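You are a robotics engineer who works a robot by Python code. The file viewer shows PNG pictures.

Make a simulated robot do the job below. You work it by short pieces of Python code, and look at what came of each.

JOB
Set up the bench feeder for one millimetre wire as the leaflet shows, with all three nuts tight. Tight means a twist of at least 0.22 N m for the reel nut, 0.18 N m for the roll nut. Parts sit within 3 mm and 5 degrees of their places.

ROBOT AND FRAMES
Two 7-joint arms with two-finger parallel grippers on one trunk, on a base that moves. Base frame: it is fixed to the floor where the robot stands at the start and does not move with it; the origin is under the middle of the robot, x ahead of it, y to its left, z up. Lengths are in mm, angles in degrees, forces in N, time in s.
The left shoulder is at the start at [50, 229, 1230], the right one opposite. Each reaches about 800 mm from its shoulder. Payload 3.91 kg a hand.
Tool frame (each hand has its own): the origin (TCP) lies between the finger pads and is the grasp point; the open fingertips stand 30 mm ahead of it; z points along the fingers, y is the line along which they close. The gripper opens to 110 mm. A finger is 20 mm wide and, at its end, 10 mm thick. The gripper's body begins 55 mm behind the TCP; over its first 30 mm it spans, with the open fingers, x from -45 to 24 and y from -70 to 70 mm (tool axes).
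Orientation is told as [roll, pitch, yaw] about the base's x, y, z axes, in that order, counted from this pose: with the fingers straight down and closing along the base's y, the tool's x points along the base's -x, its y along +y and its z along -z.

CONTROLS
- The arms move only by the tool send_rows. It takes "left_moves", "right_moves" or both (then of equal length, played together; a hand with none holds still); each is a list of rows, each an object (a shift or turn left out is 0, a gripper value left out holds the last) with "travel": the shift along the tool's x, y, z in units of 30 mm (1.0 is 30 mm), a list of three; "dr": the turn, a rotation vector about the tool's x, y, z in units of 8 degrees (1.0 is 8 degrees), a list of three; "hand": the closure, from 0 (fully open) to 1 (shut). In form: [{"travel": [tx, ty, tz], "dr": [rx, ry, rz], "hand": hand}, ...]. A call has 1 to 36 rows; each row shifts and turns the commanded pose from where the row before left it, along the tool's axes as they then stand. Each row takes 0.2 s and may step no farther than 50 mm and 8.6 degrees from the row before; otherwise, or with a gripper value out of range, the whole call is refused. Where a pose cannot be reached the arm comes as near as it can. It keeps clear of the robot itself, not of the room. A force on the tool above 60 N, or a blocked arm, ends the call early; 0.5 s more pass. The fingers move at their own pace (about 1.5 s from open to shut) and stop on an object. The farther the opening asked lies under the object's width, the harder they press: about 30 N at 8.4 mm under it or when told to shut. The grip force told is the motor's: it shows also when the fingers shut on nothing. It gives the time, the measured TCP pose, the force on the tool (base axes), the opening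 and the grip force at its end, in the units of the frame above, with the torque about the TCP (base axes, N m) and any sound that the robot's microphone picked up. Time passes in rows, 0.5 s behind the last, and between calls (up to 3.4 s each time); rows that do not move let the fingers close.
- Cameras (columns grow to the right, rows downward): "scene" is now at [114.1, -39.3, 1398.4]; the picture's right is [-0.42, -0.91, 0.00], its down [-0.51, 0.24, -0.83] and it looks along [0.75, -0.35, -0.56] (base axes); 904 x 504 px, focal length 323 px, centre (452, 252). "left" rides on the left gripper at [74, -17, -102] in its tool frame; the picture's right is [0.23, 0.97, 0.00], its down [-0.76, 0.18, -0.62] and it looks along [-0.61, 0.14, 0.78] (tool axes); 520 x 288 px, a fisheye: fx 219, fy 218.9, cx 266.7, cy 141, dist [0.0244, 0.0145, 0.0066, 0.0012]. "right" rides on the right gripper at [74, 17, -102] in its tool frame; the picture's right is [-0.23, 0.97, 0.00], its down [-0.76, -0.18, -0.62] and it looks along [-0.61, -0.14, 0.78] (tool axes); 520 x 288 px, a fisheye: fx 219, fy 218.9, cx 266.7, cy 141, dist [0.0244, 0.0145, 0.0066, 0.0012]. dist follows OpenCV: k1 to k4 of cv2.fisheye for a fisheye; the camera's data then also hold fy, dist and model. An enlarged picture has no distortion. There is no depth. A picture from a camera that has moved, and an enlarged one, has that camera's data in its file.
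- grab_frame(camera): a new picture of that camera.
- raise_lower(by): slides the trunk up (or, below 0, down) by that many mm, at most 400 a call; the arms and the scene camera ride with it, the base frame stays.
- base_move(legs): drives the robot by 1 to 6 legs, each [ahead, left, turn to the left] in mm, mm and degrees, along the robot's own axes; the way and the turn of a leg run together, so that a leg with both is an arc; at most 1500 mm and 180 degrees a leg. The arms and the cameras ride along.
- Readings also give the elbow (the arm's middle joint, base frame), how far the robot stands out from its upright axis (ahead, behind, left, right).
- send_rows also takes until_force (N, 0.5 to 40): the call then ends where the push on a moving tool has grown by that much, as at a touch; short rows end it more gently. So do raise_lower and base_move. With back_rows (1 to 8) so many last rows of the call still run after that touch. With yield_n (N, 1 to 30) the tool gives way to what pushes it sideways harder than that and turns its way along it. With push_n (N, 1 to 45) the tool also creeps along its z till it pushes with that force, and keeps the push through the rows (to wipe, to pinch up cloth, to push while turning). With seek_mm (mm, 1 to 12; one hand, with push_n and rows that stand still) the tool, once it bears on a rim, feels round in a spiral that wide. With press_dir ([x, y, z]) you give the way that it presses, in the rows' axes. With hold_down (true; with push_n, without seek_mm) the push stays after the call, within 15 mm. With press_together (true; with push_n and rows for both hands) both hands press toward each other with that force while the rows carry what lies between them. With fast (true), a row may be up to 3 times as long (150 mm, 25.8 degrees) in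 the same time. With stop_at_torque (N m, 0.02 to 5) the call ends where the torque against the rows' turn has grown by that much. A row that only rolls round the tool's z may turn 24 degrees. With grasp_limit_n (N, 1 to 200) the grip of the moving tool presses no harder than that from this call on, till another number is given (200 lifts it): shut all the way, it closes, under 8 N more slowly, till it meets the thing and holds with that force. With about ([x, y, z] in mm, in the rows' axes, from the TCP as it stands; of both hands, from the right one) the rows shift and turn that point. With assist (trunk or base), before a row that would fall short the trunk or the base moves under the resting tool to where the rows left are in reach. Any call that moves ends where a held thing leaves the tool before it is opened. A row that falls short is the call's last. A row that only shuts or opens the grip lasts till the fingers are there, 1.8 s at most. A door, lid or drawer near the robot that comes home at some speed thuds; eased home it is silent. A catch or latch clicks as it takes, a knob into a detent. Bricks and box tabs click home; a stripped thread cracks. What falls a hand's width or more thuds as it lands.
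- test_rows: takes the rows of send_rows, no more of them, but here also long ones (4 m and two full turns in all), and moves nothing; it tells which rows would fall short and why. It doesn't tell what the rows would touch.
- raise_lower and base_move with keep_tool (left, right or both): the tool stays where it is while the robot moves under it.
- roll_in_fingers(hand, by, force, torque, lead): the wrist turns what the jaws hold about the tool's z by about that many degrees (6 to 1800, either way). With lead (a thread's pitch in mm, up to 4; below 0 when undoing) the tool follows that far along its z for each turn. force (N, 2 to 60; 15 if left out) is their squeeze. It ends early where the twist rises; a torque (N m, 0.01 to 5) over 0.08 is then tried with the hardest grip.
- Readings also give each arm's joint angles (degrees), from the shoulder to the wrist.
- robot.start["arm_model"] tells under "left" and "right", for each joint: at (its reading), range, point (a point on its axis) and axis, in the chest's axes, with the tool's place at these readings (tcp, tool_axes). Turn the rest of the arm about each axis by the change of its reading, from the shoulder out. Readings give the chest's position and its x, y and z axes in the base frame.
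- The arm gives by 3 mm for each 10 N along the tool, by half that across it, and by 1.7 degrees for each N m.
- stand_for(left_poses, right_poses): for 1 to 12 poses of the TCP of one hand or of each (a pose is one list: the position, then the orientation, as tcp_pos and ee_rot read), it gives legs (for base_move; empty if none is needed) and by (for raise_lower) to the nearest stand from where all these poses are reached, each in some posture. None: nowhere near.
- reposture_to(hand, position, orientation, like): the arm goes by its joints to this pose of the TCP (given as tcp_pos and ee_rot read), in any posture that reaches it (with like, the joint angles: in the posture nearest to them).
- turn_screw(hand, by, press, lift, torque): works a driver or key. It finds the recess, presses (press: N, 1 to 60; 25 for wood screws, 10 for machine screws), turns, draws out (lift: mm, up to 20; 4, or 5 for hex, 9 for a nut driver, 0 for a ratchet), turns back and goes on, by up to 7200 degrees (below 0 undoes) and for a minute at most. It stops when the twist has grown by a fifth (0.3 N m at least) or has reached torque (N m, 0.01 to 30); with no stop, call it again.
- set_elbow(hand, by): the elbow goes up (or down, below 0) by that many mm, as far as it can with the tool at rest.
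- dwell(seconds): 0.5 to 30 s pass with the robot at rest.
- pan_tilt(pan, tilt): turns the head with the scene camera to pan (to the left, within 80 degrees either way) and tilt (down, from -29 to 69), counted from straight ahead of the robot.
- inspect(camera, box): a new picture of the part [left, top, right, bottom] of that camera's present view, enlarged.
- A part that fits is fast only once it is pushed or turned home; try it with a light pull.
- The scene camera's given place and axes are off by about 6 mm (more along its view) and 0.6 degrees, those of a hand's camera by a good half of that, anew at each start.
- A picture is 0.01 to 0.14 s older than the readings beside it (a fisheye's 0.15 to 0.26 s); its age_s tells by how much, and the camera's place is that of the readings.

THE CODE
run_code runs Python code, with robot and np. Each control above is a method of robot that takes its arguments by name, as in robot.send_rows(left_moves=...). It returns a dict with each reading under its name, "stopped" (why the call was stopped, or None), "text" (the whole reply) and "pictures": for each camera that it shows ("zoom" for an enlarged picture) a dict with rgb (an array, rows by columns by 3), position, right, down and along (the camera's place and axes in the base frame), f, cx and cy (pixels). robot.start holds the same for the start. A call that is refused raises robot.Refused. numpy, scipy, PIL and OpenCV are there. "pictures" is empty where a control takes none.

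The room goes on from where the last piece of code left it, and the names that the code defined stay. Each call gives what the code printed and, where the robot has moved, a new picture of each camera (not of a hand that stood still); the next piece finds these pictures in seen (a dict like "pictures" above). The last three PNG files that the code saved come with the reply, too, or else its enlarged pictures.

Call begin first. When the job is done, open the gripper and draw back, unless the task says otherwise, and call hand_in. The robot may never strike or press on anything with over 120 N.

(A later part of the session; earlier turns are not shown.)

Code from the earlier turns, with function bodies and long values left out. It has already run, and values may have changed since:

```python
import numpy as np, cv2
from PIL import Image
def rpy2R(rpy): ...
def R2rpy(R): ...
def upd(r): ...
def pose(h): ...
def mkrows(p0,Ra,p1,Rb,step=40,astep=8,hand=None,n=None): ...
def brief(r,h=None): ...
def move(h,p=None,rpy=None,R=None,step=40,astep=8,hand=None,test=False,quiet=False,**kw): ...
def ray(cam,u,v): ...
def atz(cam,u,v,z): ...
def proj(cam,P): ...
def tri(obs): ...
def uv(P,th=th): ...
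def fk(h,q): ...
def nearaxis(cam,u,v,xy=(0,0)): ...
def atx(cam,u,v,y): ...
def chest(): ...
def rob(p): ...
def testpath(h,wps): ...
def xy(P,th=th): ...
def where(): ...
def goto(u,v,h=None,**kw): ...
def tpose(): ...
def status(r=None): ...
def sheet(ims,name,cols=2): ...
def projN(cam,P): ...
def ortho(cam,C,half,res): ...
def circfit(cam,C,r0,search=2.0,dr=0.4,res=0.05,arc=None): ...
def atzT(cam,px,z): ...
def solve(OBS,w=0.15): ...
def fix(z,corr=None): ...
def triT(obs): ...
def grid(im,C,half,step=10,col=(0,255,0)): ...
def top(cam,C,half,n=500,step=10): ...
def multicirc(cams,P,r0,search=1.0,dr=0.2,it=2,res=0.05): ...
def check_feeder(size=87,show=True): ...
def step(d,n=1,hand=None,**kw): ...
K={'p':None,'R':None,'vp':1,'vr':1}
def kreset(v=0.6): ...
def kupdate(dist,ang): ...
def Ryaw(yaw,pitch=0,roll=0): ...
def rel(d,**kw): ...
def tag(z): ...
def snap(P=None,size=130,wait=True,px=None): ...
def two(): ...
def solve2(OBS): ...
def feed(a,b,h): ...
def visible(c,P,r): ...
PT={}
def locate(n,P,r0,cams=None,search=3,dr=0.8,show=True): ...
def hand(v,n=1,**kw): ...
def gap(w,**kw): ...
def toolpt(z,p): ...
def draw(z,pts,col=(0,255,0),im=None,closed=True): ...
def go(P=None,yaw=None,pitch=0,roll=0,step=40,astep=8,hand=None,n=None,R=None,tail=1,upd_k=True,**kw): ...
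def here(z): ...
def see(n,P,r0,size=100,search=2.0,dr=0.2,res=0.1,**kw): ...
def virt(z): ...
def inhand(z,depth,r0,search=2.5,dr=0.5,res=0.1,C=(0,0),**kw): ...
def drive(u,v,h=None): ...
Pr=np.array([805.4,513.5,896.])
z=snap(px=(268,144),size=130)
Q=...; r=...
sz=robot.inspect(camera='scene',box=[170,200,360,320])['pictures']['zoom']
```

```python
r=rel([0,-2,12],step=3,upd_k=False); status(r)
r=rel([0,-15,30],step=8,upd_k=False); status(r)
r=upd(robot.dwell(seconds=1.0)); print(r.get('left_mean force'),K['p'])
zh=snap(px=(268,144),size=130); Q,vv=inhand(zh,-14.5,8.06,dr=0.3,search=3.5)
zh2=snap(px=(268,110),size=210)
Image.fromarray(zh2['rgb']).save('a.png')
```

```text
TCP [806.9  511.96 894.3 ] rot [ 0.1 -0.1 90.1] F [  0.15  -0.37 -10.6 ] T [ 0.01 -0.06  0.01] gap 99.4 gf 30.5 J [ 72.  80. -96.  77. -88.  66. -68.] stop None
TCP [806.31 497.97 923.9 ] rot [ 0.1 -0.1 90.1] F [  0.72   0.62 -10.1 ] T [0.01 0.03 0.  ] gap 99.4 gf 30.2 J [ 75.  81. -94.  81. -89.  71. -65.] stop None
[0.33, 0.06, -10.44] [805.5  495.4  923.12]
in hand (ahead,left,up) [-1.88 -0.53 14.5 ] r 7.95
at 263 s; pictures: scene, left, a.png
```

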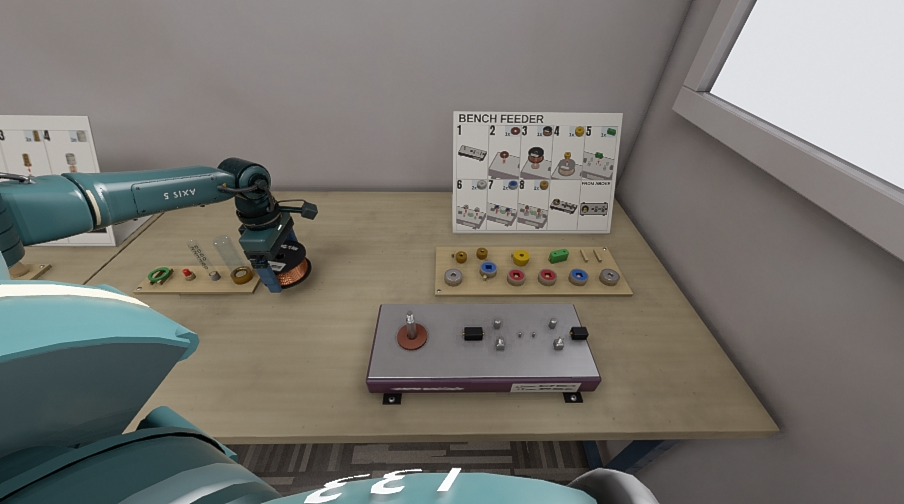

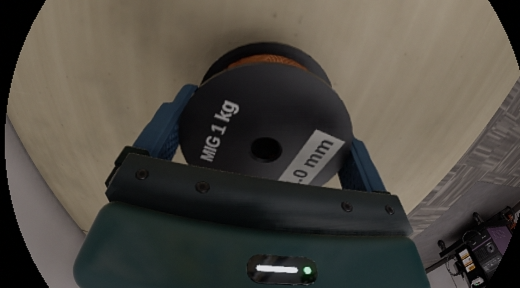

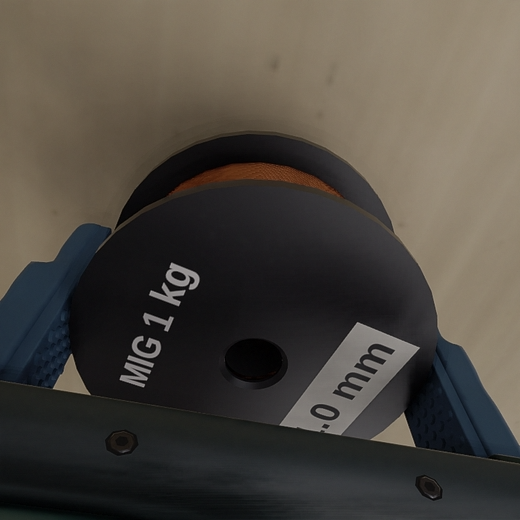

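```python
def off(Q,yaw):
    a=np.radians(yaw); return np.array([Q[0]*np.cos(a)-Q[1]*np.sin(a),Q[0]*np.sin(a)+Q[1]*np.cos(a),0])
go([795,470,1035],step=15)
Sp=np.array([642.4,215.8,969.2])
T=Sp-off([-0.85,-0.3],103)
go([T[0],T[1],1035],103,step=20); status()
go([T[0],T[1],1008],step=8); status(); print(K['p'])
z=snap(px=(268,60),size=120)
sz=robot.inspect(camera='scene',box=[335,270,485,355])['pictures']['zoom']
Image.fromarray(top(z,[Sp[0],Sp[1],905.5],60,n=520)).save('a.png'); Image.fromarray(sz['rgb']).save('b.png')
```

```text
TCP [ 643.29  217.1  1035.3 ] rot [  0.   -0.3 103.1] F [ 0.08 -0.18 -9.6 ] T [-0.04 -0.01 -0.03] gap 99.4 gf 30.1 J [ 86.  61. -86. 124. -92.  91.  12.] stop None
TCP [ 643.47  217.18 1007.1 ] rot [  0.   -0.3 103.3] F [ -0.09   1.26 -10.9 ] T [0.01 0.03 0.  ] gap 99.4 gf 29.9 J [ 82.  60. -88. 124. -96.  89.  12.] stop None
[ 642.39  216.75 1007.72]
at 270 s; pictures: scene, left, a.png, b.png
```

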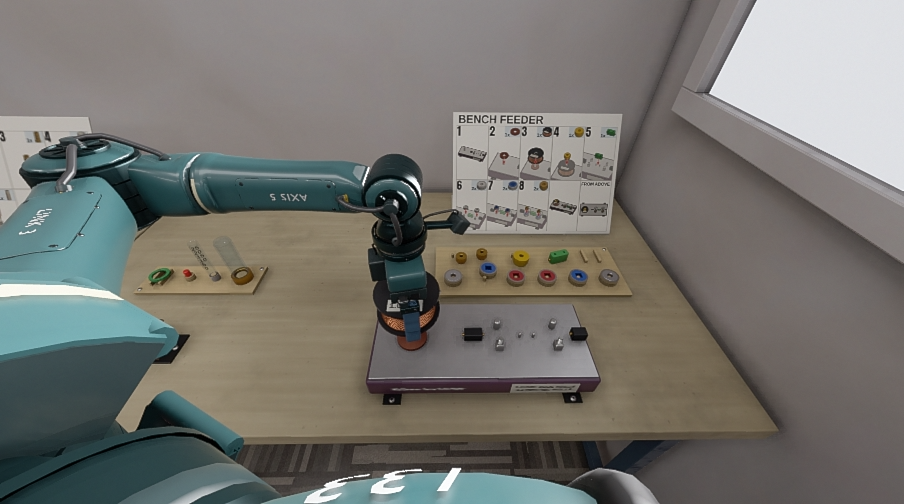

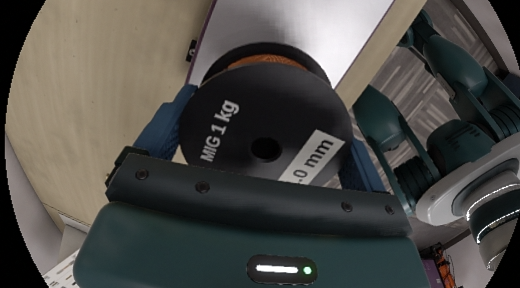

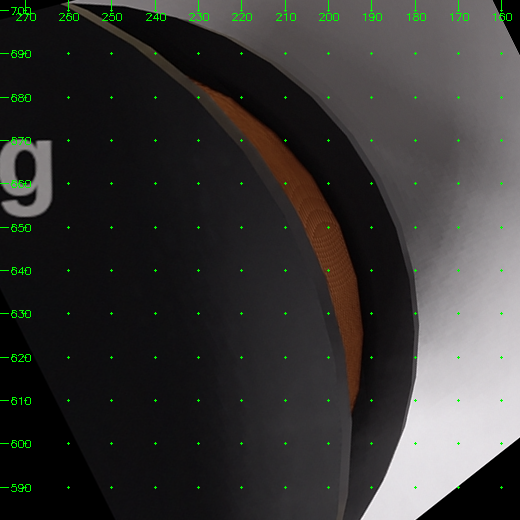

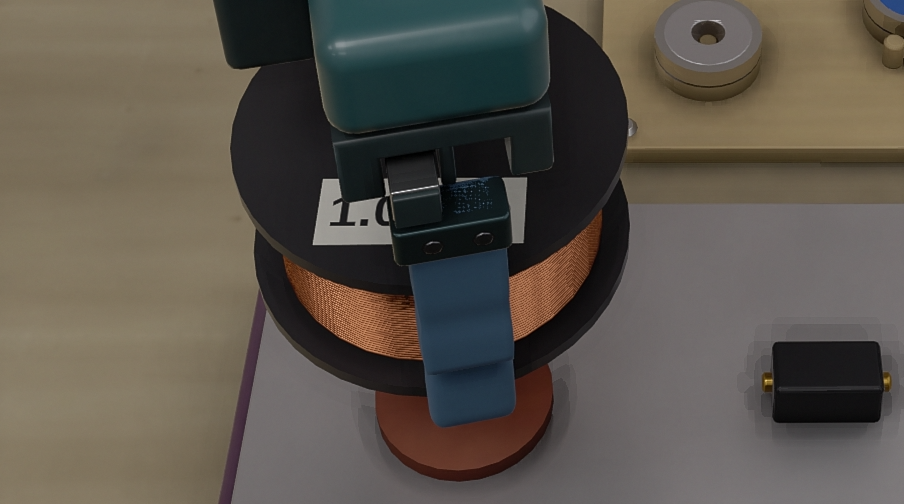

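```python
r=go([T[0],T[1],975],step=2.5,until_force=6); status(r)
if not r['stopped']:
    r=go([T[0],T[1],933],step=2,until_force=6); status(r)
r=upd(robot.dwell(seconds=0.8)); status(r)
z=snap(px=(268,130),size=150)
Image.fromarray(z['rgb']).save('a.png')
```

```text
TCP [641.75 216.9  977.7 ] rot [  0.    0.  103.3] F [ 0.14 -2.43 -8.9 ] T [-0.08 -0.01 -0.03] gap 99.4 gf 29.8 J [  79.   60.  -90.  123. -100.   85.   12.] stop None
TCP [641.38 216.74 966.  ] rot [  0.2  -0.2 103.2] F [ -0.7  -1.7 -11.7] T [-0.06 -0.01  0.  ] gap 99.4 gf 30.0 J [  77.   60.  -90.  122. -102.   84.   12.] stop stopped in row 7 (left hand): the force on the tool changed by as much as was asked; the commanded pose now lies on the row's line, as far along as the tool got
TCP [641.38 216.74 966.  ] rot [  0.2  -0.2 103.2] F [ -0.7  -1.7 -11.7] T [-0.06 -0.01  0.  ] gap 99.4 gf 30.0 J [  77.   60.  -90.  122. -102.   84.   12.] stop stopped in row 7 (left hand): the force on the tool changed by as much as was asked; the commanded pose now lies on the row's line, as far along as the tool got
TCP [641.29 216.71 966.2 ] rot [  0.1  -0.2 103.2] F [-0.53 -0.55 -9.6 ] T [-0.   -0.02  0.01] gap 99.4 gf 30.1 J [  77.   60.  -90.  123. -102.   84.   12.] stop None
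at 277 s; pictures: scene, left, a.png
```

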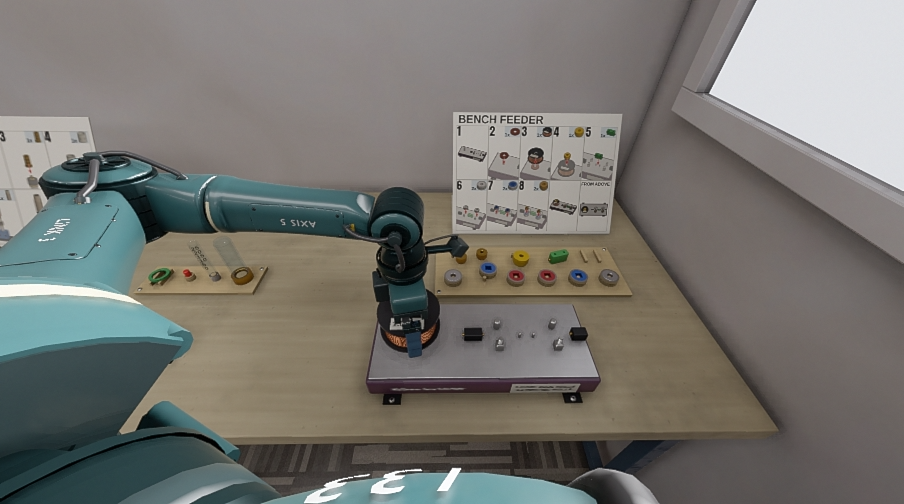

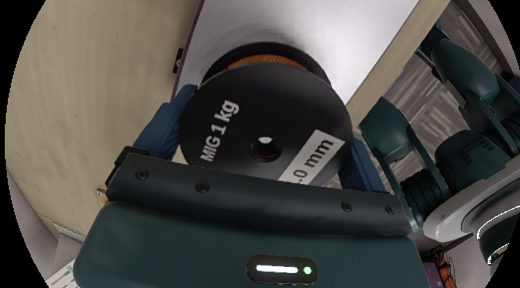

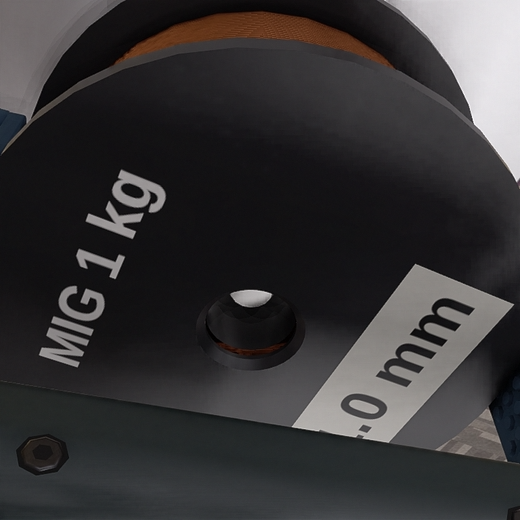

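```python
rel([-0.1,-0.6,0],upd_k=False); status()
r=go([K['p'][0],K['p'][1],932],step=2,until_force=12); status(r)
r=upd(robot.dwell(seconds=0.8)); status(r)
z=snap(px=(268,130),size=170)
Image.fromarray(z['rgb']).save('a.png')
```

```text
TCP [642.71 215.89 966.8 ] rot [  0.1  -0.2 103.2] F [  0.09   0.04 -10.6 ] T [-0.05 -0.02 -0.01] gap 99.4 gf 30.1 J [  77.   60.  -90.  122. -102.   84.   12.] stop None
TCP [642.45 215.46 938.3 ] rot [  0.2  -0.2 103.2] F [ 0.28  0.11 -9.3 ] T [-0.03  0.01  0.01] gap 99.4 gf 30.3 J [  74.   59.  -92.  121. -105.   81.   12.] stop stopped in row 18 (left hand): the force on the tool changed by as much as was asked; the commanded pose now lies on the row's line, as far along as the tool got
TCP [642.45 215.46 938.3 ] rot [  0.2  -0.2 103.2] F [ 0.28  0.11 -9.3 ] T [-0.03  0.01  0.01] gap 99.4 gf 30.3 J [  74.   59.  -92.  121. -105.   81.   12.] stop stopped in row 18 (left hand): the force on the tool changed by as much as was asked; the commanded pose now lies on the row's line, as far along as the tool got
TCP [642.51 215.59 938.3 ] rot [  0.1  -0.1 103.2] F [ 2.13 -2.8  -8.9 ] T [-0.01  0.05 -0.01] gap 99.4 gf 29.9 J [  74.   59.  -92.  121. -106.   81.   12.] stop None
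at 283 s; pictures: scene, left, a.png
```

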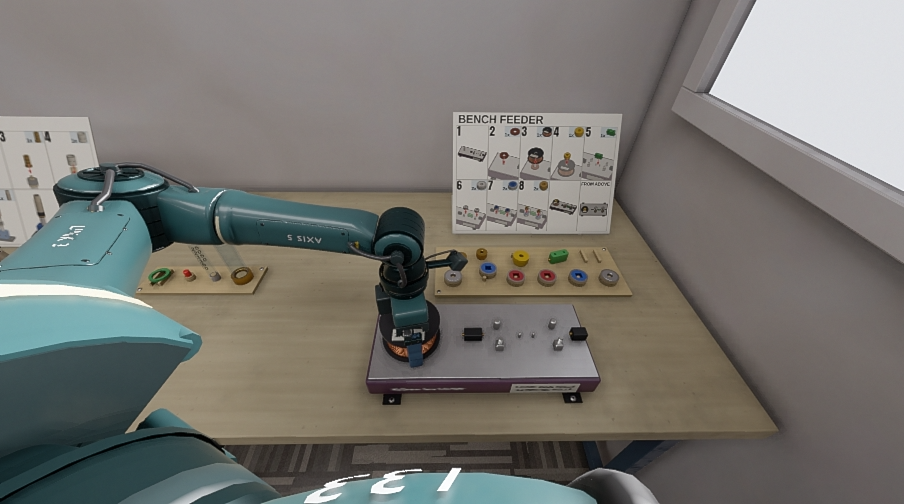

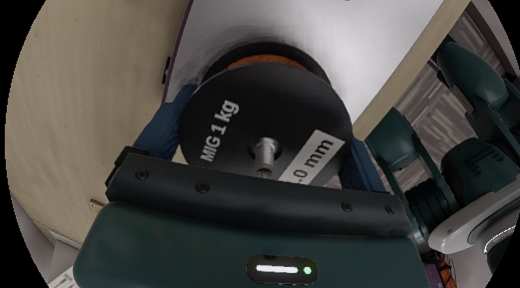

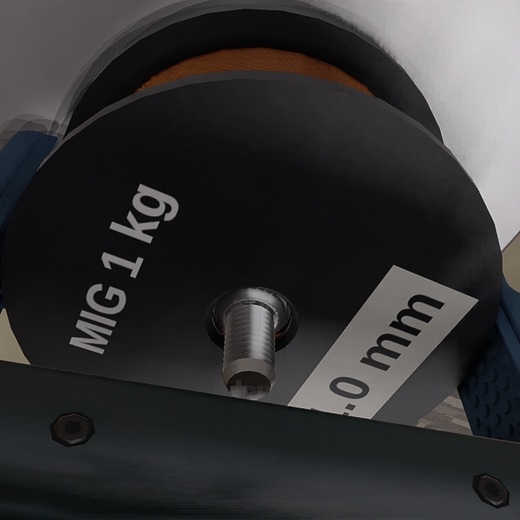

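```python
for i in range(4):
    r=rel([0,0,-1.0],upd_k=False,tail=3); f=r['left_mean force'] if 'left_mean force' in r else r['left_wrist_force']; print(f,tpose()[0])
    if f[2]>-3: break
r=hand(0.0); status(r)
r=rel([0,0,50],step=10); r=rel([0,0,45],step=20); status()
z=snap([Sp[0],Sp[1],955],170)
sz=robot.inspect(camera='scene',box=[335,285,485,370])['pictures']['zoom']
Image.fromarray(top(z,[Sp[0],Sp[1],951.5],60,n=520)).save('a.png'); Image.fromarray(sz['rgb']).save('b.png')
```

```text
[1.68, -0.8, -6.01] [642.51 215.59 938.3 ]
[2.45, -0.6, -3.01] [642.51 215.59 938.3 ]
[2.58, 0.14, -1.14] [642.54 215.49 938.3 ]
TCP [641.99 215.27 938.7 ] rot [  0.1  -0.1 103.2] F [ 0.45 -0.03 -0.4 ] T [ 0.01 -0.03 -0.02] gap 110.1 gf 0.1 J [  74.   59.  -92.  121. -105.   81.   12.] stop None
TCP [ 640.25  216.06 1029.6 ] rot [  0.1  -0.1 103.2] F [-0.37 -0.15  0.8 ] T [0.02 0.01 0.03] gap 110.1 gf 0.0 J [ 83.  60. -84. 125. -93.  92.  12.] stop None
at 290 s; pictures: scene, left, a.png, b.png
```

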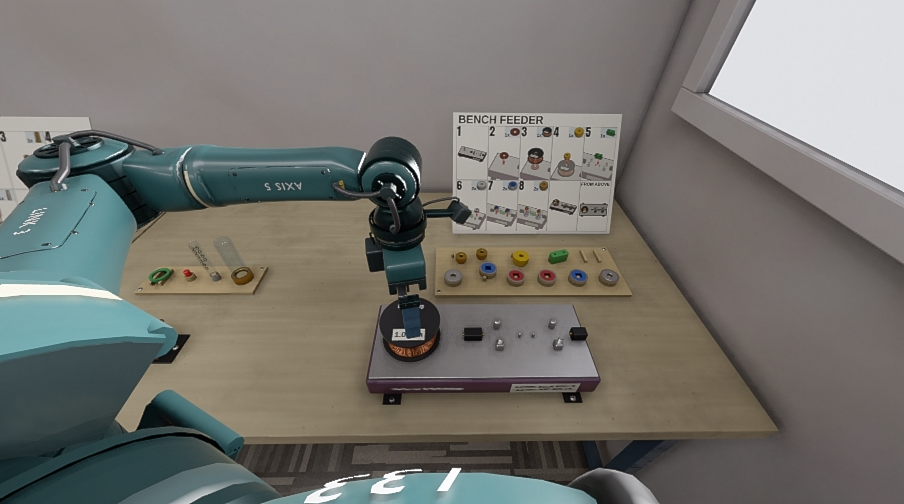

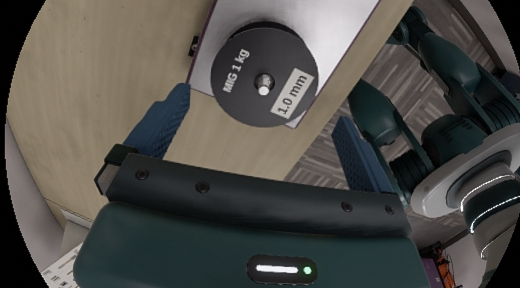

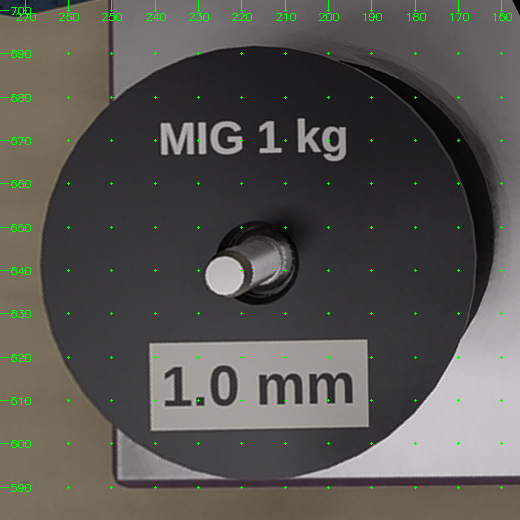

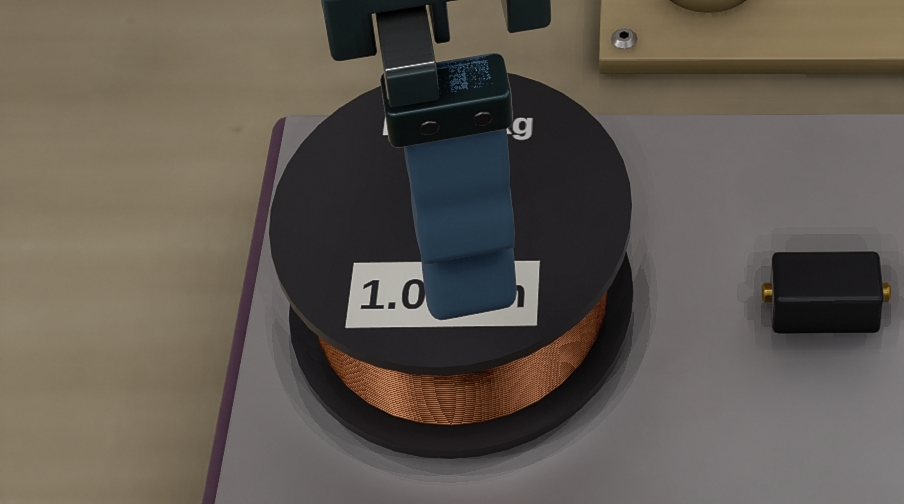

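```python
go([680,215,1070],30,step=30)
drive(240,-5,-30)
r=upd(robot.pan_tilt(pan=15,tilt=42))
Yn=PT['ynut'].copy()
go([Yn[0]-20,Yn[1],980],20,hand=1-52/110)
go([Yn[0],Yn[1],925],step=15)
z,Q,vv=see('ynut',Yn,5.3,size=110,dr=0.1,res=0.05); status()
def fingers_on(im,C,half,P,yaw,gapw,col=(255,0,255)):
    n=im.shape[0]; res=2*half/n; im=im.copy()
    for s in(-1,1):
        pts=[np.array(P[:2])+off([a,s*b],yaw)[:2] for a,b in[(-10,gapw/2),(10,gapw/2),(10,gapw/2+10),(-10,gapw/2+10)]]
        px=np.array([[(n-1)/2+(C[1]-p[1])/res,(n-1)/2+(C[0]-p[0])/res] for p in pts])
        cv2.polylines(im,[np.round(px).astype(np.int32)],True,col,1)
    return im
C=[Yn[0],Yn[1],870]
sheet([z,fingers_on(top(z,C,45,n=520),C,45,Q,20,52)],'a.png')
```

```text
at [239.19  -5.7  -30.1 ] None [469.0, 309.0, 548.0, 431.0]
ynut seen [878.86 -17.11 879.04] diff [ 0.33 -0.03] r 5.33 | tcp [879.27 -15.44 923.91] cmd [878.73 -16.47 924.4 ]
TCP [879.26 -15.5  923.6 ] rot [ 0.  -0.1 20. ] F [ 0.47 -0.35  0.7 ] T [-0.01 -0.02  0.  ] gap 51.8 gf 0.0 J [  75.   43.  -86.   69.  -98.   80. -104.] stop None
at 301 s; pictures: scene, right, left, a.png
```

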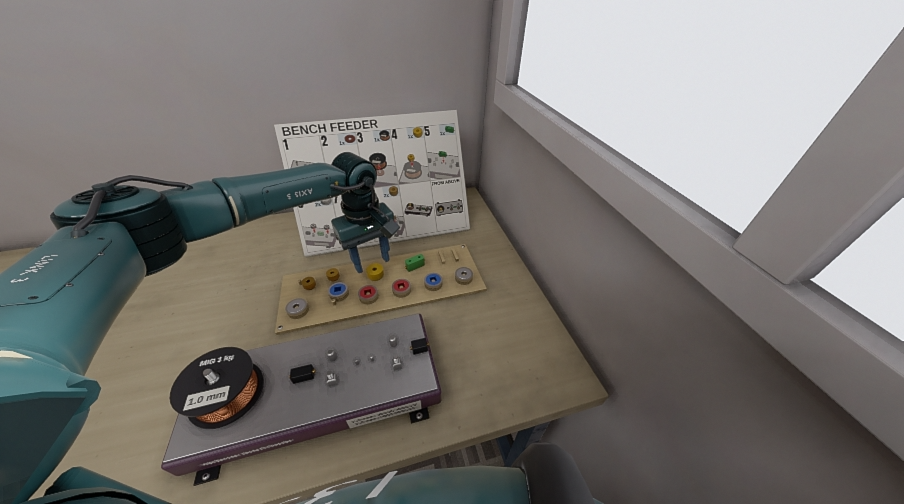

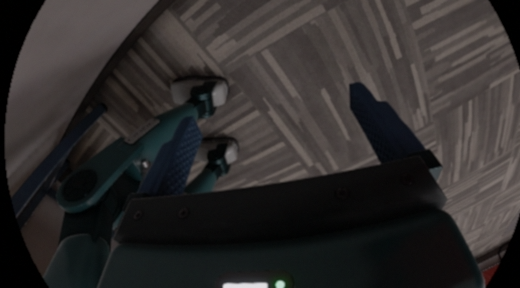

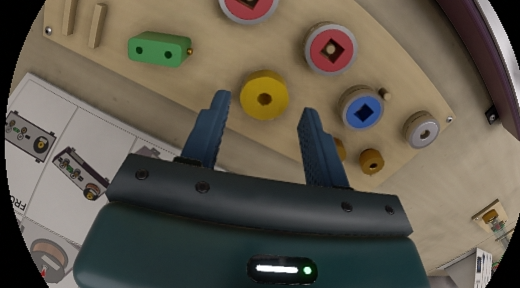

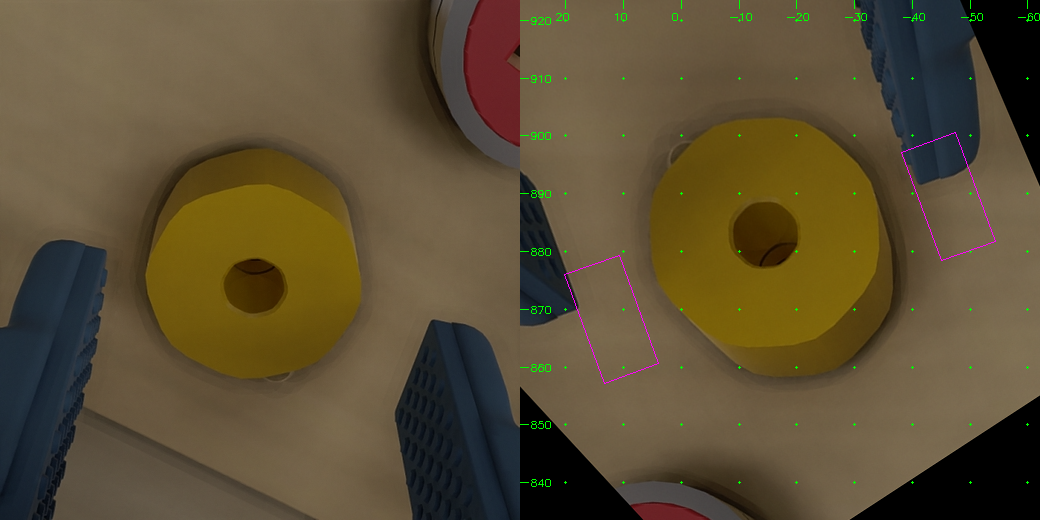

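```python
def center(ztop,r0,yaw,size=87,tol=0.6,tries=4,dr=0.1,res=0.05,toly=1.0,**kw):
    for i in range(tries):
        z=snap(px=(268,118),size=size); Q,vv=inhand(z,here(z)[2]-ztop,r0,dr=dr,res=res,search=3,**kw)
        if abs(Q[0])<tol and abs(Q[1])<toly: break
        if i<tries-1: rel(off(Q,yaw)*0.7,upd_k=False)
    return z,Q
r=go([878.8,-17.1,893.5],step=4,until_force=5); status(r)
z,Q=center(879,5.3,20)
r=hand(1.0,grasp_limit_n=25); status(r)
zg=snap(px=(268,118),size=87); ZG=here(zg)[2]; print(ZG); Qy,vv=inhand(zg,ZG-879,5.3,dr=0.1,res=0.05)
rel([0,0,15],step=5); rel([-10,0,60],step=20); status()
zh=snap(px=(268,118),size=87); Qy,vv=inhand(zh,ZG-879,5.3,dr=0.1,res=0.05)
sheet([zg,zh,top(virt(zh),[0,0,879-ZG],25,n=520,step=5)],'a.png',cols=3)
```

```text
TCP [880.83 -16.15 894.2 ] rot [ 0.1  0.  20. ] F [ 0.12  0.48 -0.8 ] T [ 0.   -0.01 -0.02] gap 51.8 gf 0.1 J [  72.   41.  -87.   65.  -99.   77. -105.] stop None
in hand (ahead,left,up) [ -2.31   0.35 -15.29] r 5.32
in hand (ahead,left,up) [  0.13  -0.69 -15.61] r 5.32
TCP [878.61 -15.23 895.4 ] rot [-0.1 -0.1 19.9] F [ 0.27 -1.19  1.1 ] T [ 0.03 -0.03  0.  ] gap 35.1 gf 23.4 J [  72.   42.  -87.   66.  -99.   77. -105.] stop None
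894.6712712171231
in hand (ahead,left,up) [  0.29   0.05 -15.67] r 5.33
TCP [868.35 -14.5  968.9 ] rot [-0.1 -0.1 19.9] F [-0.57  0.85  0.1 ] T [-0.   -0.02  0.  ] gap 35.1 gf 23.0 J [  79.   46.  -85.   75.  -97.   85. -101.] stop None
in hand (ahead,left,up) [  0.29   0.05 -15.67] r 5.33
at 309 s; pictures: scene, left, a.png
```

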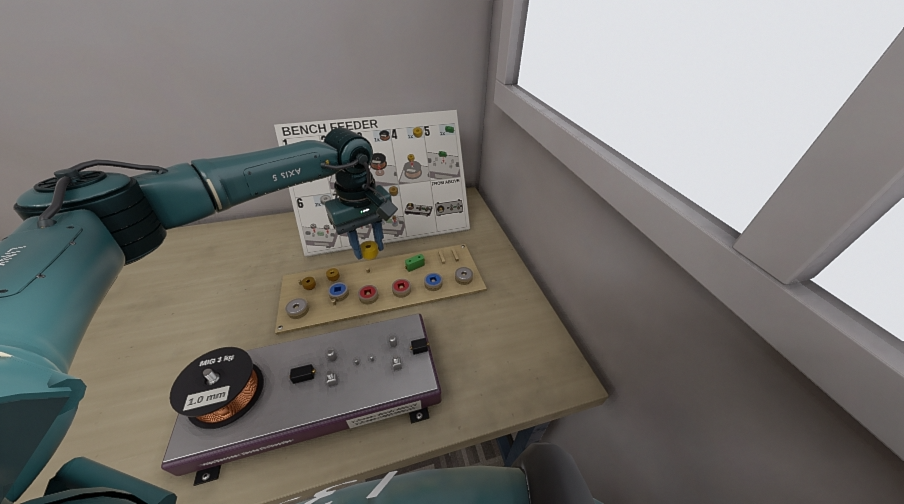

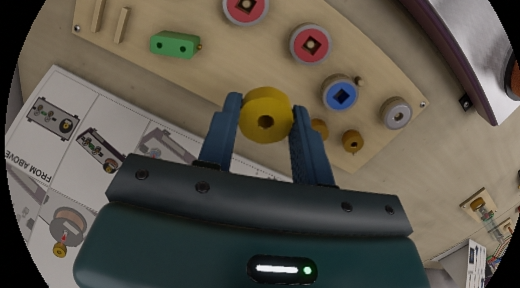

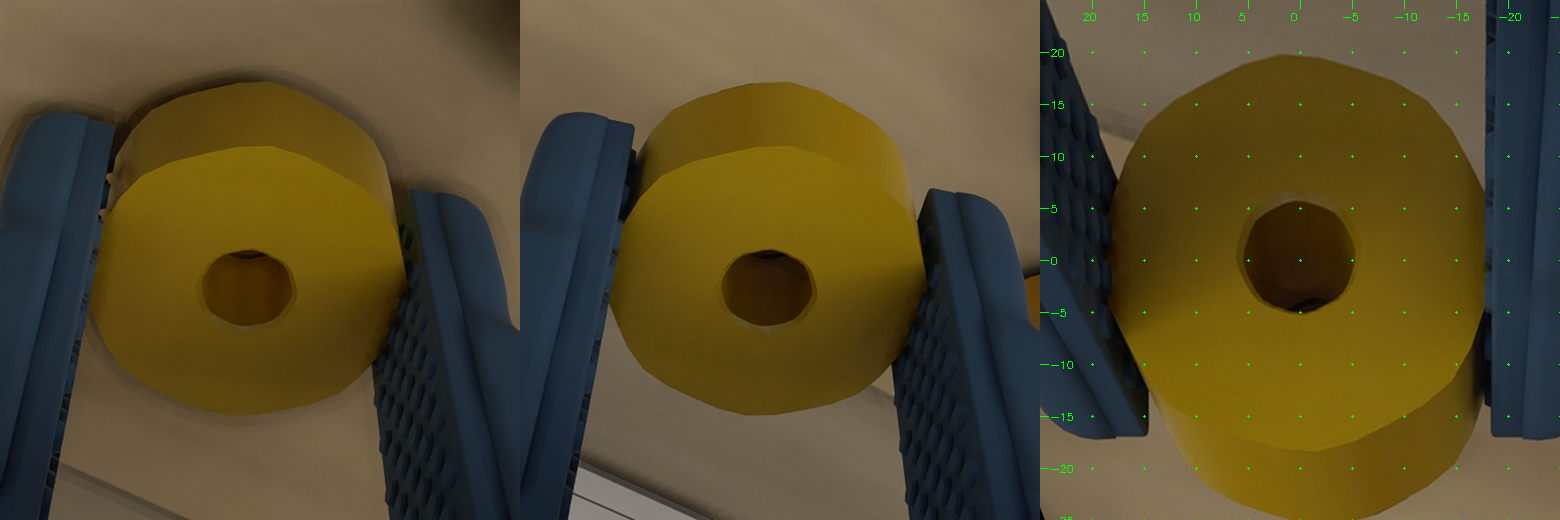

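```python
go([780,40,1070],60,step=30)
drive(170,65,-30)
r=upd(robot.pan_tilt(pan=28,tilt=42))
YW=180
go([Sp[0]-35,Sp[1],1045],YW,step=30); status()
go([Sp[0]-35,Sp[1],1013],step=15)
z,Q1,vv1=see('spin',Sp,3.93,size=87,dr=0.1,res=0.05); status()
go([Sp[0]-25,Sp[1],1011],step=15)
z2,Q2,vv2=see('spin',Sp,3.93,size=87,dr=0.1,res=0.05); status()
print(inhand(z2,15.67,5.3,dr=0.1,res=0.05)[0])
sheet([z,z2],'a.png')
```

```text
at [168.93  63.05 -30.3 ] None [502.0, 309.0, 561.0, 431.0]
TCP [ 606.35  215.33 1045.8 ] rot [  0.    0.2 180.1] F [-0.44 -0.51 -0.4 ] T [ 0.01  0.01 -0.01] gap 35.1 gf 23.7 J [ 80.  91. -78. 133. -89.  91.  73.] stop None
spin seen [641.41 216.64 969.2 ] diff [-0.99  0.84] r 4.09 | tcp [ 609.07  214.66 1013.81] cmd [ 608.13  215.27 1013.41]
TCP [ 609.5   214.26 1014.2 ] rot [  0.    0.2 180. ] F [ 0.22  0.52 -0.9 ] T [-0.03 -0.01 -0.02] gap 35.1 gf 23.5 J [ 76.  90. -81. 133. -94.  86.  73.] stop None
spin seen [641.95 216.38 969.2 ] diff [-0.45  0.58] r 3.97 | tcp [ 617.68  215.25 1011.14] cmd [ 617.45  215.34 1010.87]
TCP [ 617.21  214.2  1010.8 ] rot [  0.1   0.1 179.8] F [-0.52  0.22  0.  ] T [-0.03 -0.01  0.  ] gap 35.1 gf 23.6 J [ 75.  90. -81. 131. -94.  86.  72.] stop None
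in hand (ahead,left,up) [ -7.23  -2.05 -15.67] r 0.0
[ -7.23  -2.05 -15.67]
at 321 s; pictures: scene, right, left, a.png
```

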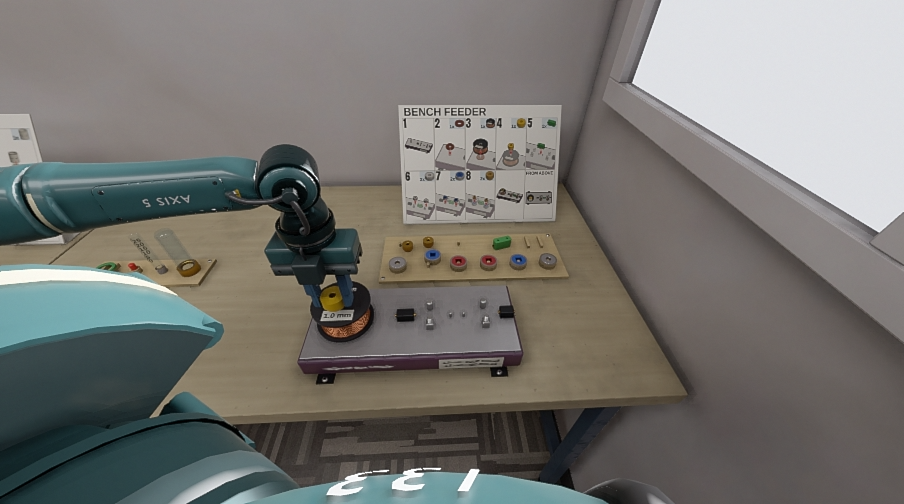

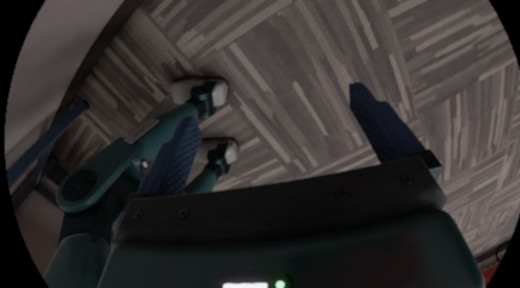

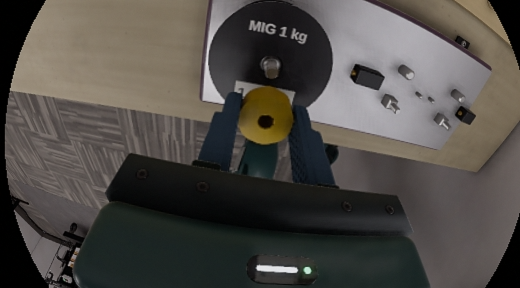

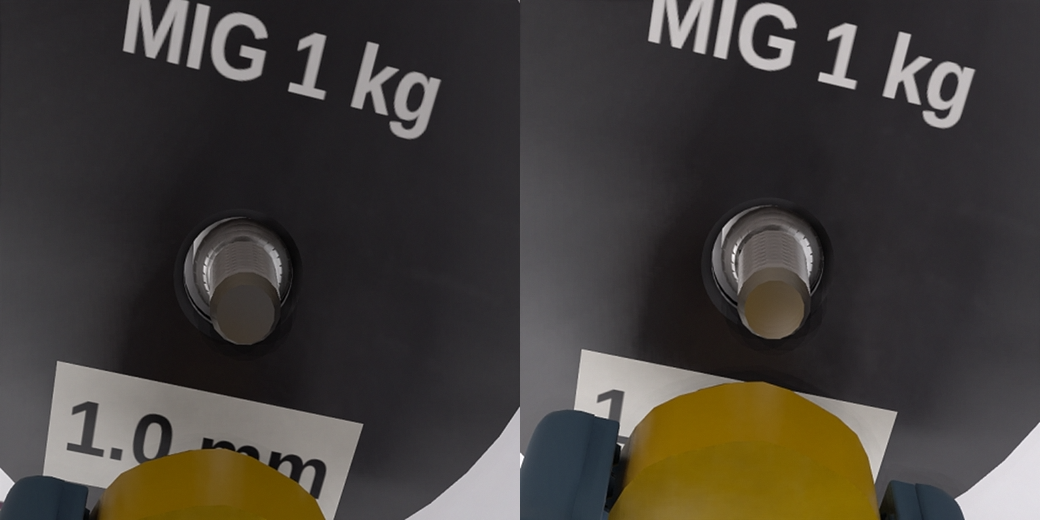

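```python
Sp=np.array([642.1,216.1,969.2])
T=Sp-off([0.4,0.05],180)
go([T[0],T[1],1009],step=10); status(); print(K['p'])
r=go([T[0],T[1],992],step=0.7,until_force=4); status(r)
r=upd(robot.dwell(seconds=0.6)); status(r)
z=snap(px=(268,112),size=87); inhand(z,15.67,5.3,dr=0.1,res=0.05); print(here(z))
Image.fromarray(z['rgb']).save('a.png')
```

```text
TCP [ 641.73  215.37 1009.6 ] rot [  0.1   0.1 179.8] F [-0.81  0.64  0.  ] T [-0.02  0.    0.03] gap 35.1 gf 23.3 J [ 75.  88. -80. 126. -94.  86.  68.] stop None
[ 642.34  215.99 1009.13]
TCP [ 643.87  215.18 1005.7 ] rot [  0.1   0.  179.9] F [-0.11  0.28 -0.6 ] T [-0.01  0.03 -0.01] gap 35.1 gf 23.1 J [ 74.  87. -81. 125. -94.  85.  68.] stop stopped in row 8 (left hand): the force on the tool changed by as much as was asked; the commanded pose now lies on the row's line, as far along as the tool got
TCP [ 643.87  215.18 1005.7 ] rot [  0.1   0.  179.9] F [-0.11  0.28 -0.6 ] T [-0.01  0.03 -0.01] gap 35.1 gf 23.1 J [ 74.  87. -81. 125. -94.  85.  68.] stop stopped in row 8 (left hand): the force on the tool changed by as much as was asked; the commanded pose now lies on the row's line, as far along as the tool got
TCP [ 644.13  215.07 1005.8 ] rot [  0.1   0.1 179.9] F [0.07 0.35 0.  ] T [-0.01  0.04 -0.02] gap 35.1 gf 23.5 J [ 74.  87. -81. 125. -94.  85.  68.] stop None
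in hand (ahead,left,up) [  0.27   0.08 -15.67] r 5.32
[ 643.97  215.62 1005.58]
at 325 s; pictures: scene, left, a.png
```

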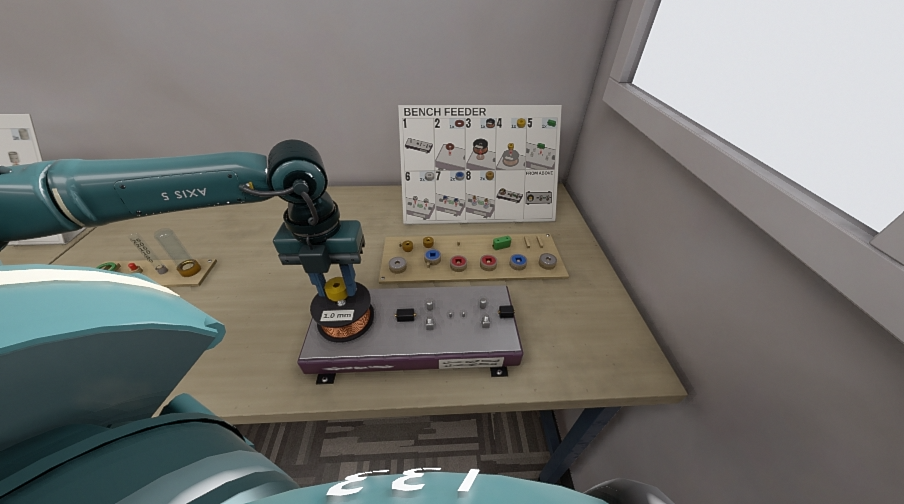

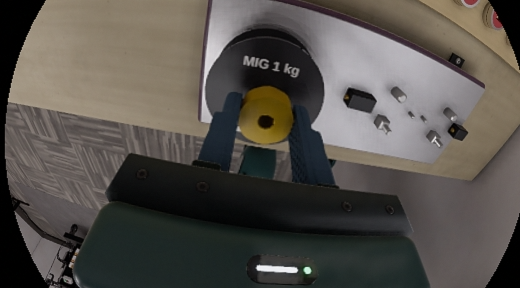

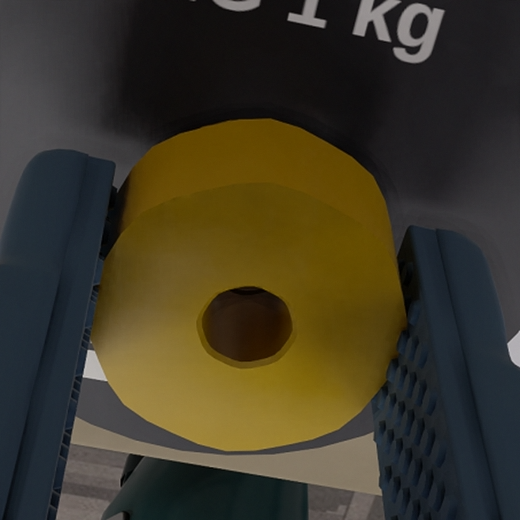

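```python
def register(ref,cur,C,half,search=4,res=0.1):
    """shift of the patch at C: place seen in cur minus place seen in ref"""
    a=cv2.cvtColor(ortho(ref,C,half,res),cv2.COLOR_RGB2GRAY).astype(np.float32)
    b=cv2.cvtColor(ortho(cur,C,half+search,res),cv2.COLOR_RGB2GRAY).astype(np.float32)
    m=cv2.matchTemplate(b,a,cv2.TM_CCOEFF_NORMED); _,mx,_,loc=cv2.minMaxLoc(m)
    o=(b.shape[0]-a.shape[0])/2
    return np.array([-(loc[1]-o)*res,-(loc[0]-o)*res,0]),mx
REF=z2; REFQ=Q2
def spin_rel():
    zc=snap(px=(280,70),size=100)
    d,mx=register(REF,zc,[668,205,952],7)
    e=REFQ+d-here(zc)-off([0.4,0.05],180)
    print('spindle minus nut',e[:2],'match',round(mx,2),'tcp',here(zc)); return e,zc
e,zc=spin_rel()
sz=robot.inspect(camera='scene',box=[265,260,415,345])['pictures']['zoom']
sheet([top(REF,[660,212,952],25,n=400),top(zc,[660,212,952],25,n=400)],'a.png'); Image.fromarray(sz['rgb']).save('b.png')
```

```text
spindle minus nut [-1.58  0.1 ] match 1.0 tcp [ 643.93  215.63 1005.58]
at 326 s; pictures: scene, a.png, b.png
```

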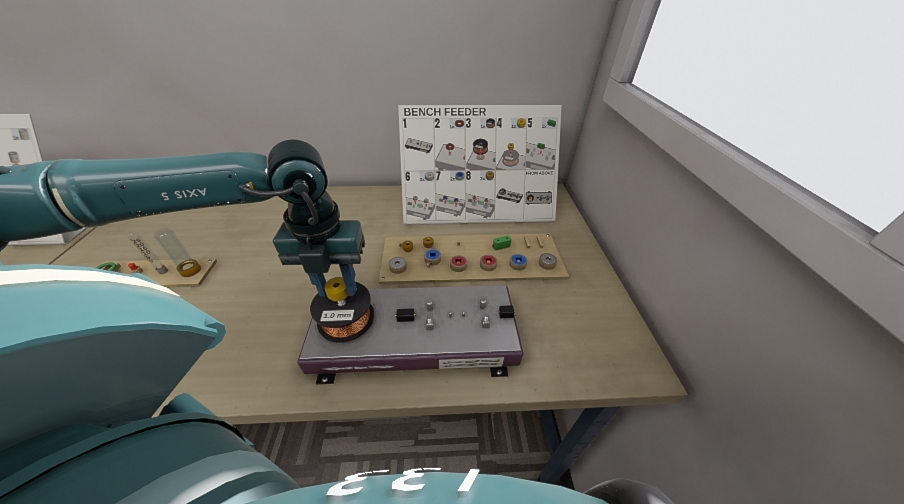

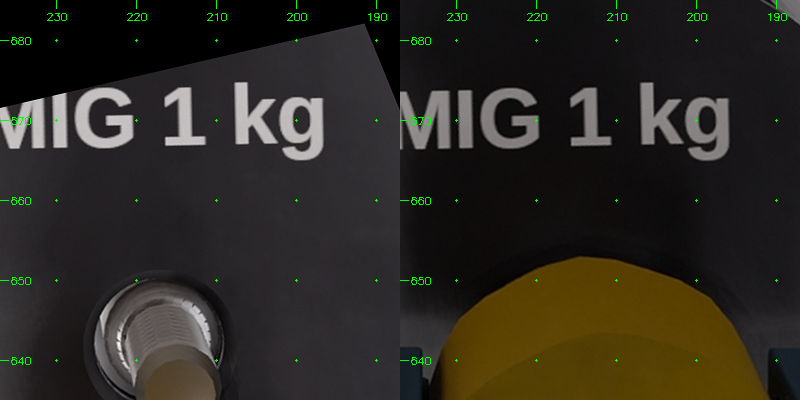

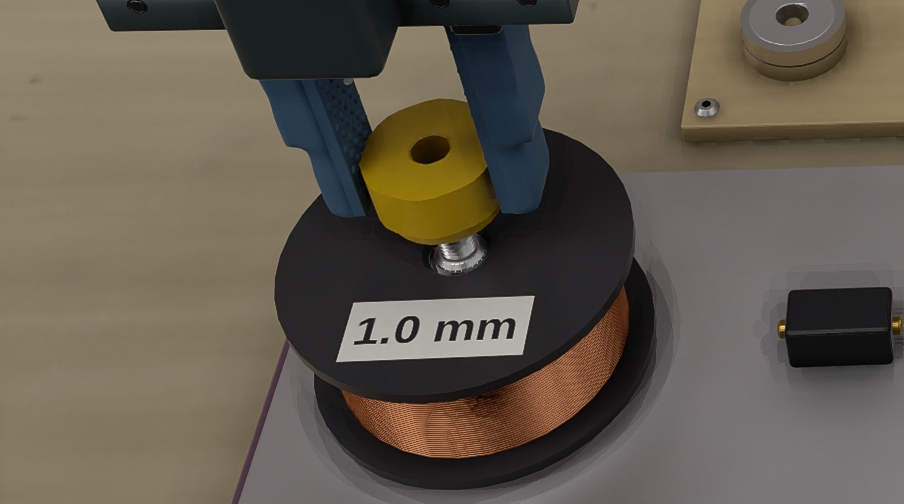

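```python
rel([-1.0,0.1,0.3],upd_k=False); e,zc=spin_rel()
def push(n=6,f=6,**kw):
    r=upd(robot.send_rows(left_moves=[{'travel':[0,0,0]}]*n,push_n=f,**kw)); K['p'][2]=tpose()[0][2]; status(r); return r
r=push(8,6); e,zc=spin_rel()
print(r['text'])
Image.fromarray(zc['rgb']).save('a.png')
```

```text
spindle minus nut [-0.68  0.91] match 0.99 tcp [ 642.93  215.32 1005.73]
TCP [642.18 216.1  994.5 ] rot [ -0.1   0.  179.9] F [-2.97  1.15 -0.2 ] T [ 0.05  0.08 -0.01] gap 35.5 gf 22.8 J [ 73.  87. -82. 125. -96.  84.  69.] stop None
spindle minus nut [0.61 0.49] match 0.99 tcp [642.14 215.94 993.89]
clock: 328.5
left_tcp_pos: [676.0, -46.1, 994.5]
left_ee_rot: [-0.1, 0.0, 157.4]
left_wrist_force: [-2.3, 2.2, -0.2]
left_mean force: [-1.37, 1.58, 0.67]
left_wrist_torque: [0.08, 0.05, -0.01]
left_finger_gap: 35.5
left_gripper_force: 22.8
left_joint angles: [73.1, 87.0, -81.5, 125.1, -95.5, 83.7, 68.6]
left_elbow: [661.9, 251.8, 1221.3]
right_tcp_pos: [-224.0, -17.3, 555.2]
right_ee_rot: [-0.2, 0.1, 47.1]
right_wrist_force: [0.1, 0.3, 0.2]
right_mean force: [-0.05, -0.09, -0.01]
right_wrist_torque: [-0.02, -0.04, 0.02]
right_finger_gap: 109.9
right_gripper_force: 0.0
right_joint angles: [-10.6, -3.4, 145.9, 49.3, 10.6, -56.8, 107.5]
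right_elbow: [-7.2, -122.4, 925.9]
left joints allow a turn about the tool's z of: [240.0, -100.0]
trunk travel left (down, up): [-448.0, 55.0]
robot x, y, heading: [180.0, -6.0, -52.8]
stands out: [411.0, 309.0, 600.0, 431.0]
chest position: [182.8, -7.9, 1227.4]
chest axes: [[0.6056, -0.7958, 0.0004], [0.7958, 0.6056, 0.0], [-0.0003, 0.0003, 1.0]]
head pan, tilt: [27.9, 42.1]
at 329 s; pictures: scene, left, a.png
```

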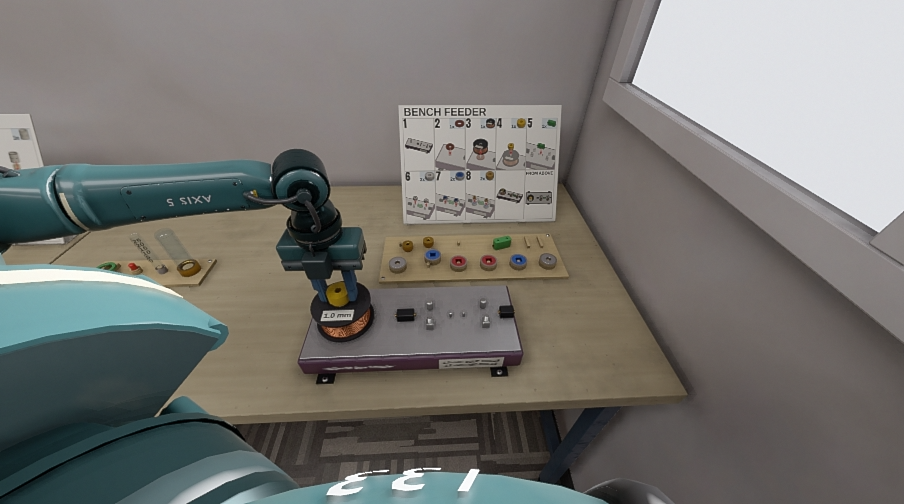

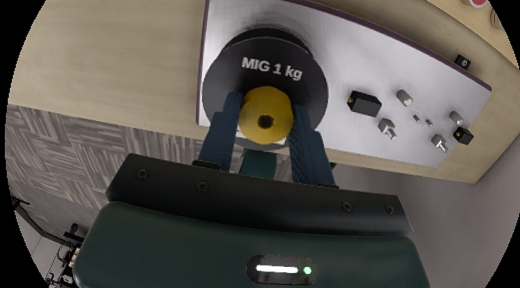

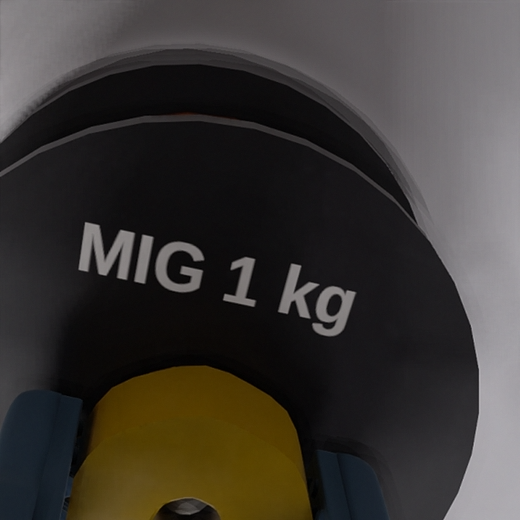

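```python
r=push(5,5)
def turn(deg,per=10,f=None,tq=None,lead=0,**kw):
    n=int(np.ceil(abs(deg)/per)); rows=[{'dr':[0,0,deg/n/8],'travel':[0,0,lead*deg/n/360/30]} for _ in range(n)]
    if f: kw['push_n']=f
    if tq: kw['stop_at_torque']=tq
    r=upd(robot.send_rows(left_moves=rows,**kw)); status(r); kreset(); return r
for i in range(3):
    r=turn(70,10,f=5,tq=0.15)
    if r['stopped']: break
z=snap(px=(268,100),size=130)
Image.fromarray(z['rgb']).save('a.png')
```

```text
TCP [643.27 215.04 993.7 ] rot [ -0.1   0.  179.9] F [-2.76  2.75  2.8 ] T [0.06 0.08 0.  ] gap 35.4 gf 23.4 J [ 73.  87. -82. 125. -96.  84.  69.] stop None
TCP [643.53 215.47 993.4 ] rot [ -0.1  -0.2 110.4] F [-3.58  2.63  3.1 ] T [-0.1  -0.06  0.03] gap 35.4 gf 23.4 J [ 70.  87. -79. 125. -96.  84.  -1.] stop None
TCP [642.88 215.2  991.9 ] rot [ 0.1 -0.2 40.3] F [-0.05  2.47  2.8 ] T [-0.03 -0.02  0.  ] gap 35.4 gf 23.0 J [ 68.  87. -76. 125. -96.  84. -71.] stop None
TCP [642.98 214.7  991.6 ] rot [  0.    0.  -29.8] F [-1.43  3.2   4.3 ] T [0.01 0.09 0.08] gap 35.4 gf 23.2 J [  65.   87.  -74.  125.  -96.   84. -141.] stop None
at 336 s; pictures: scene, left, a.png
```

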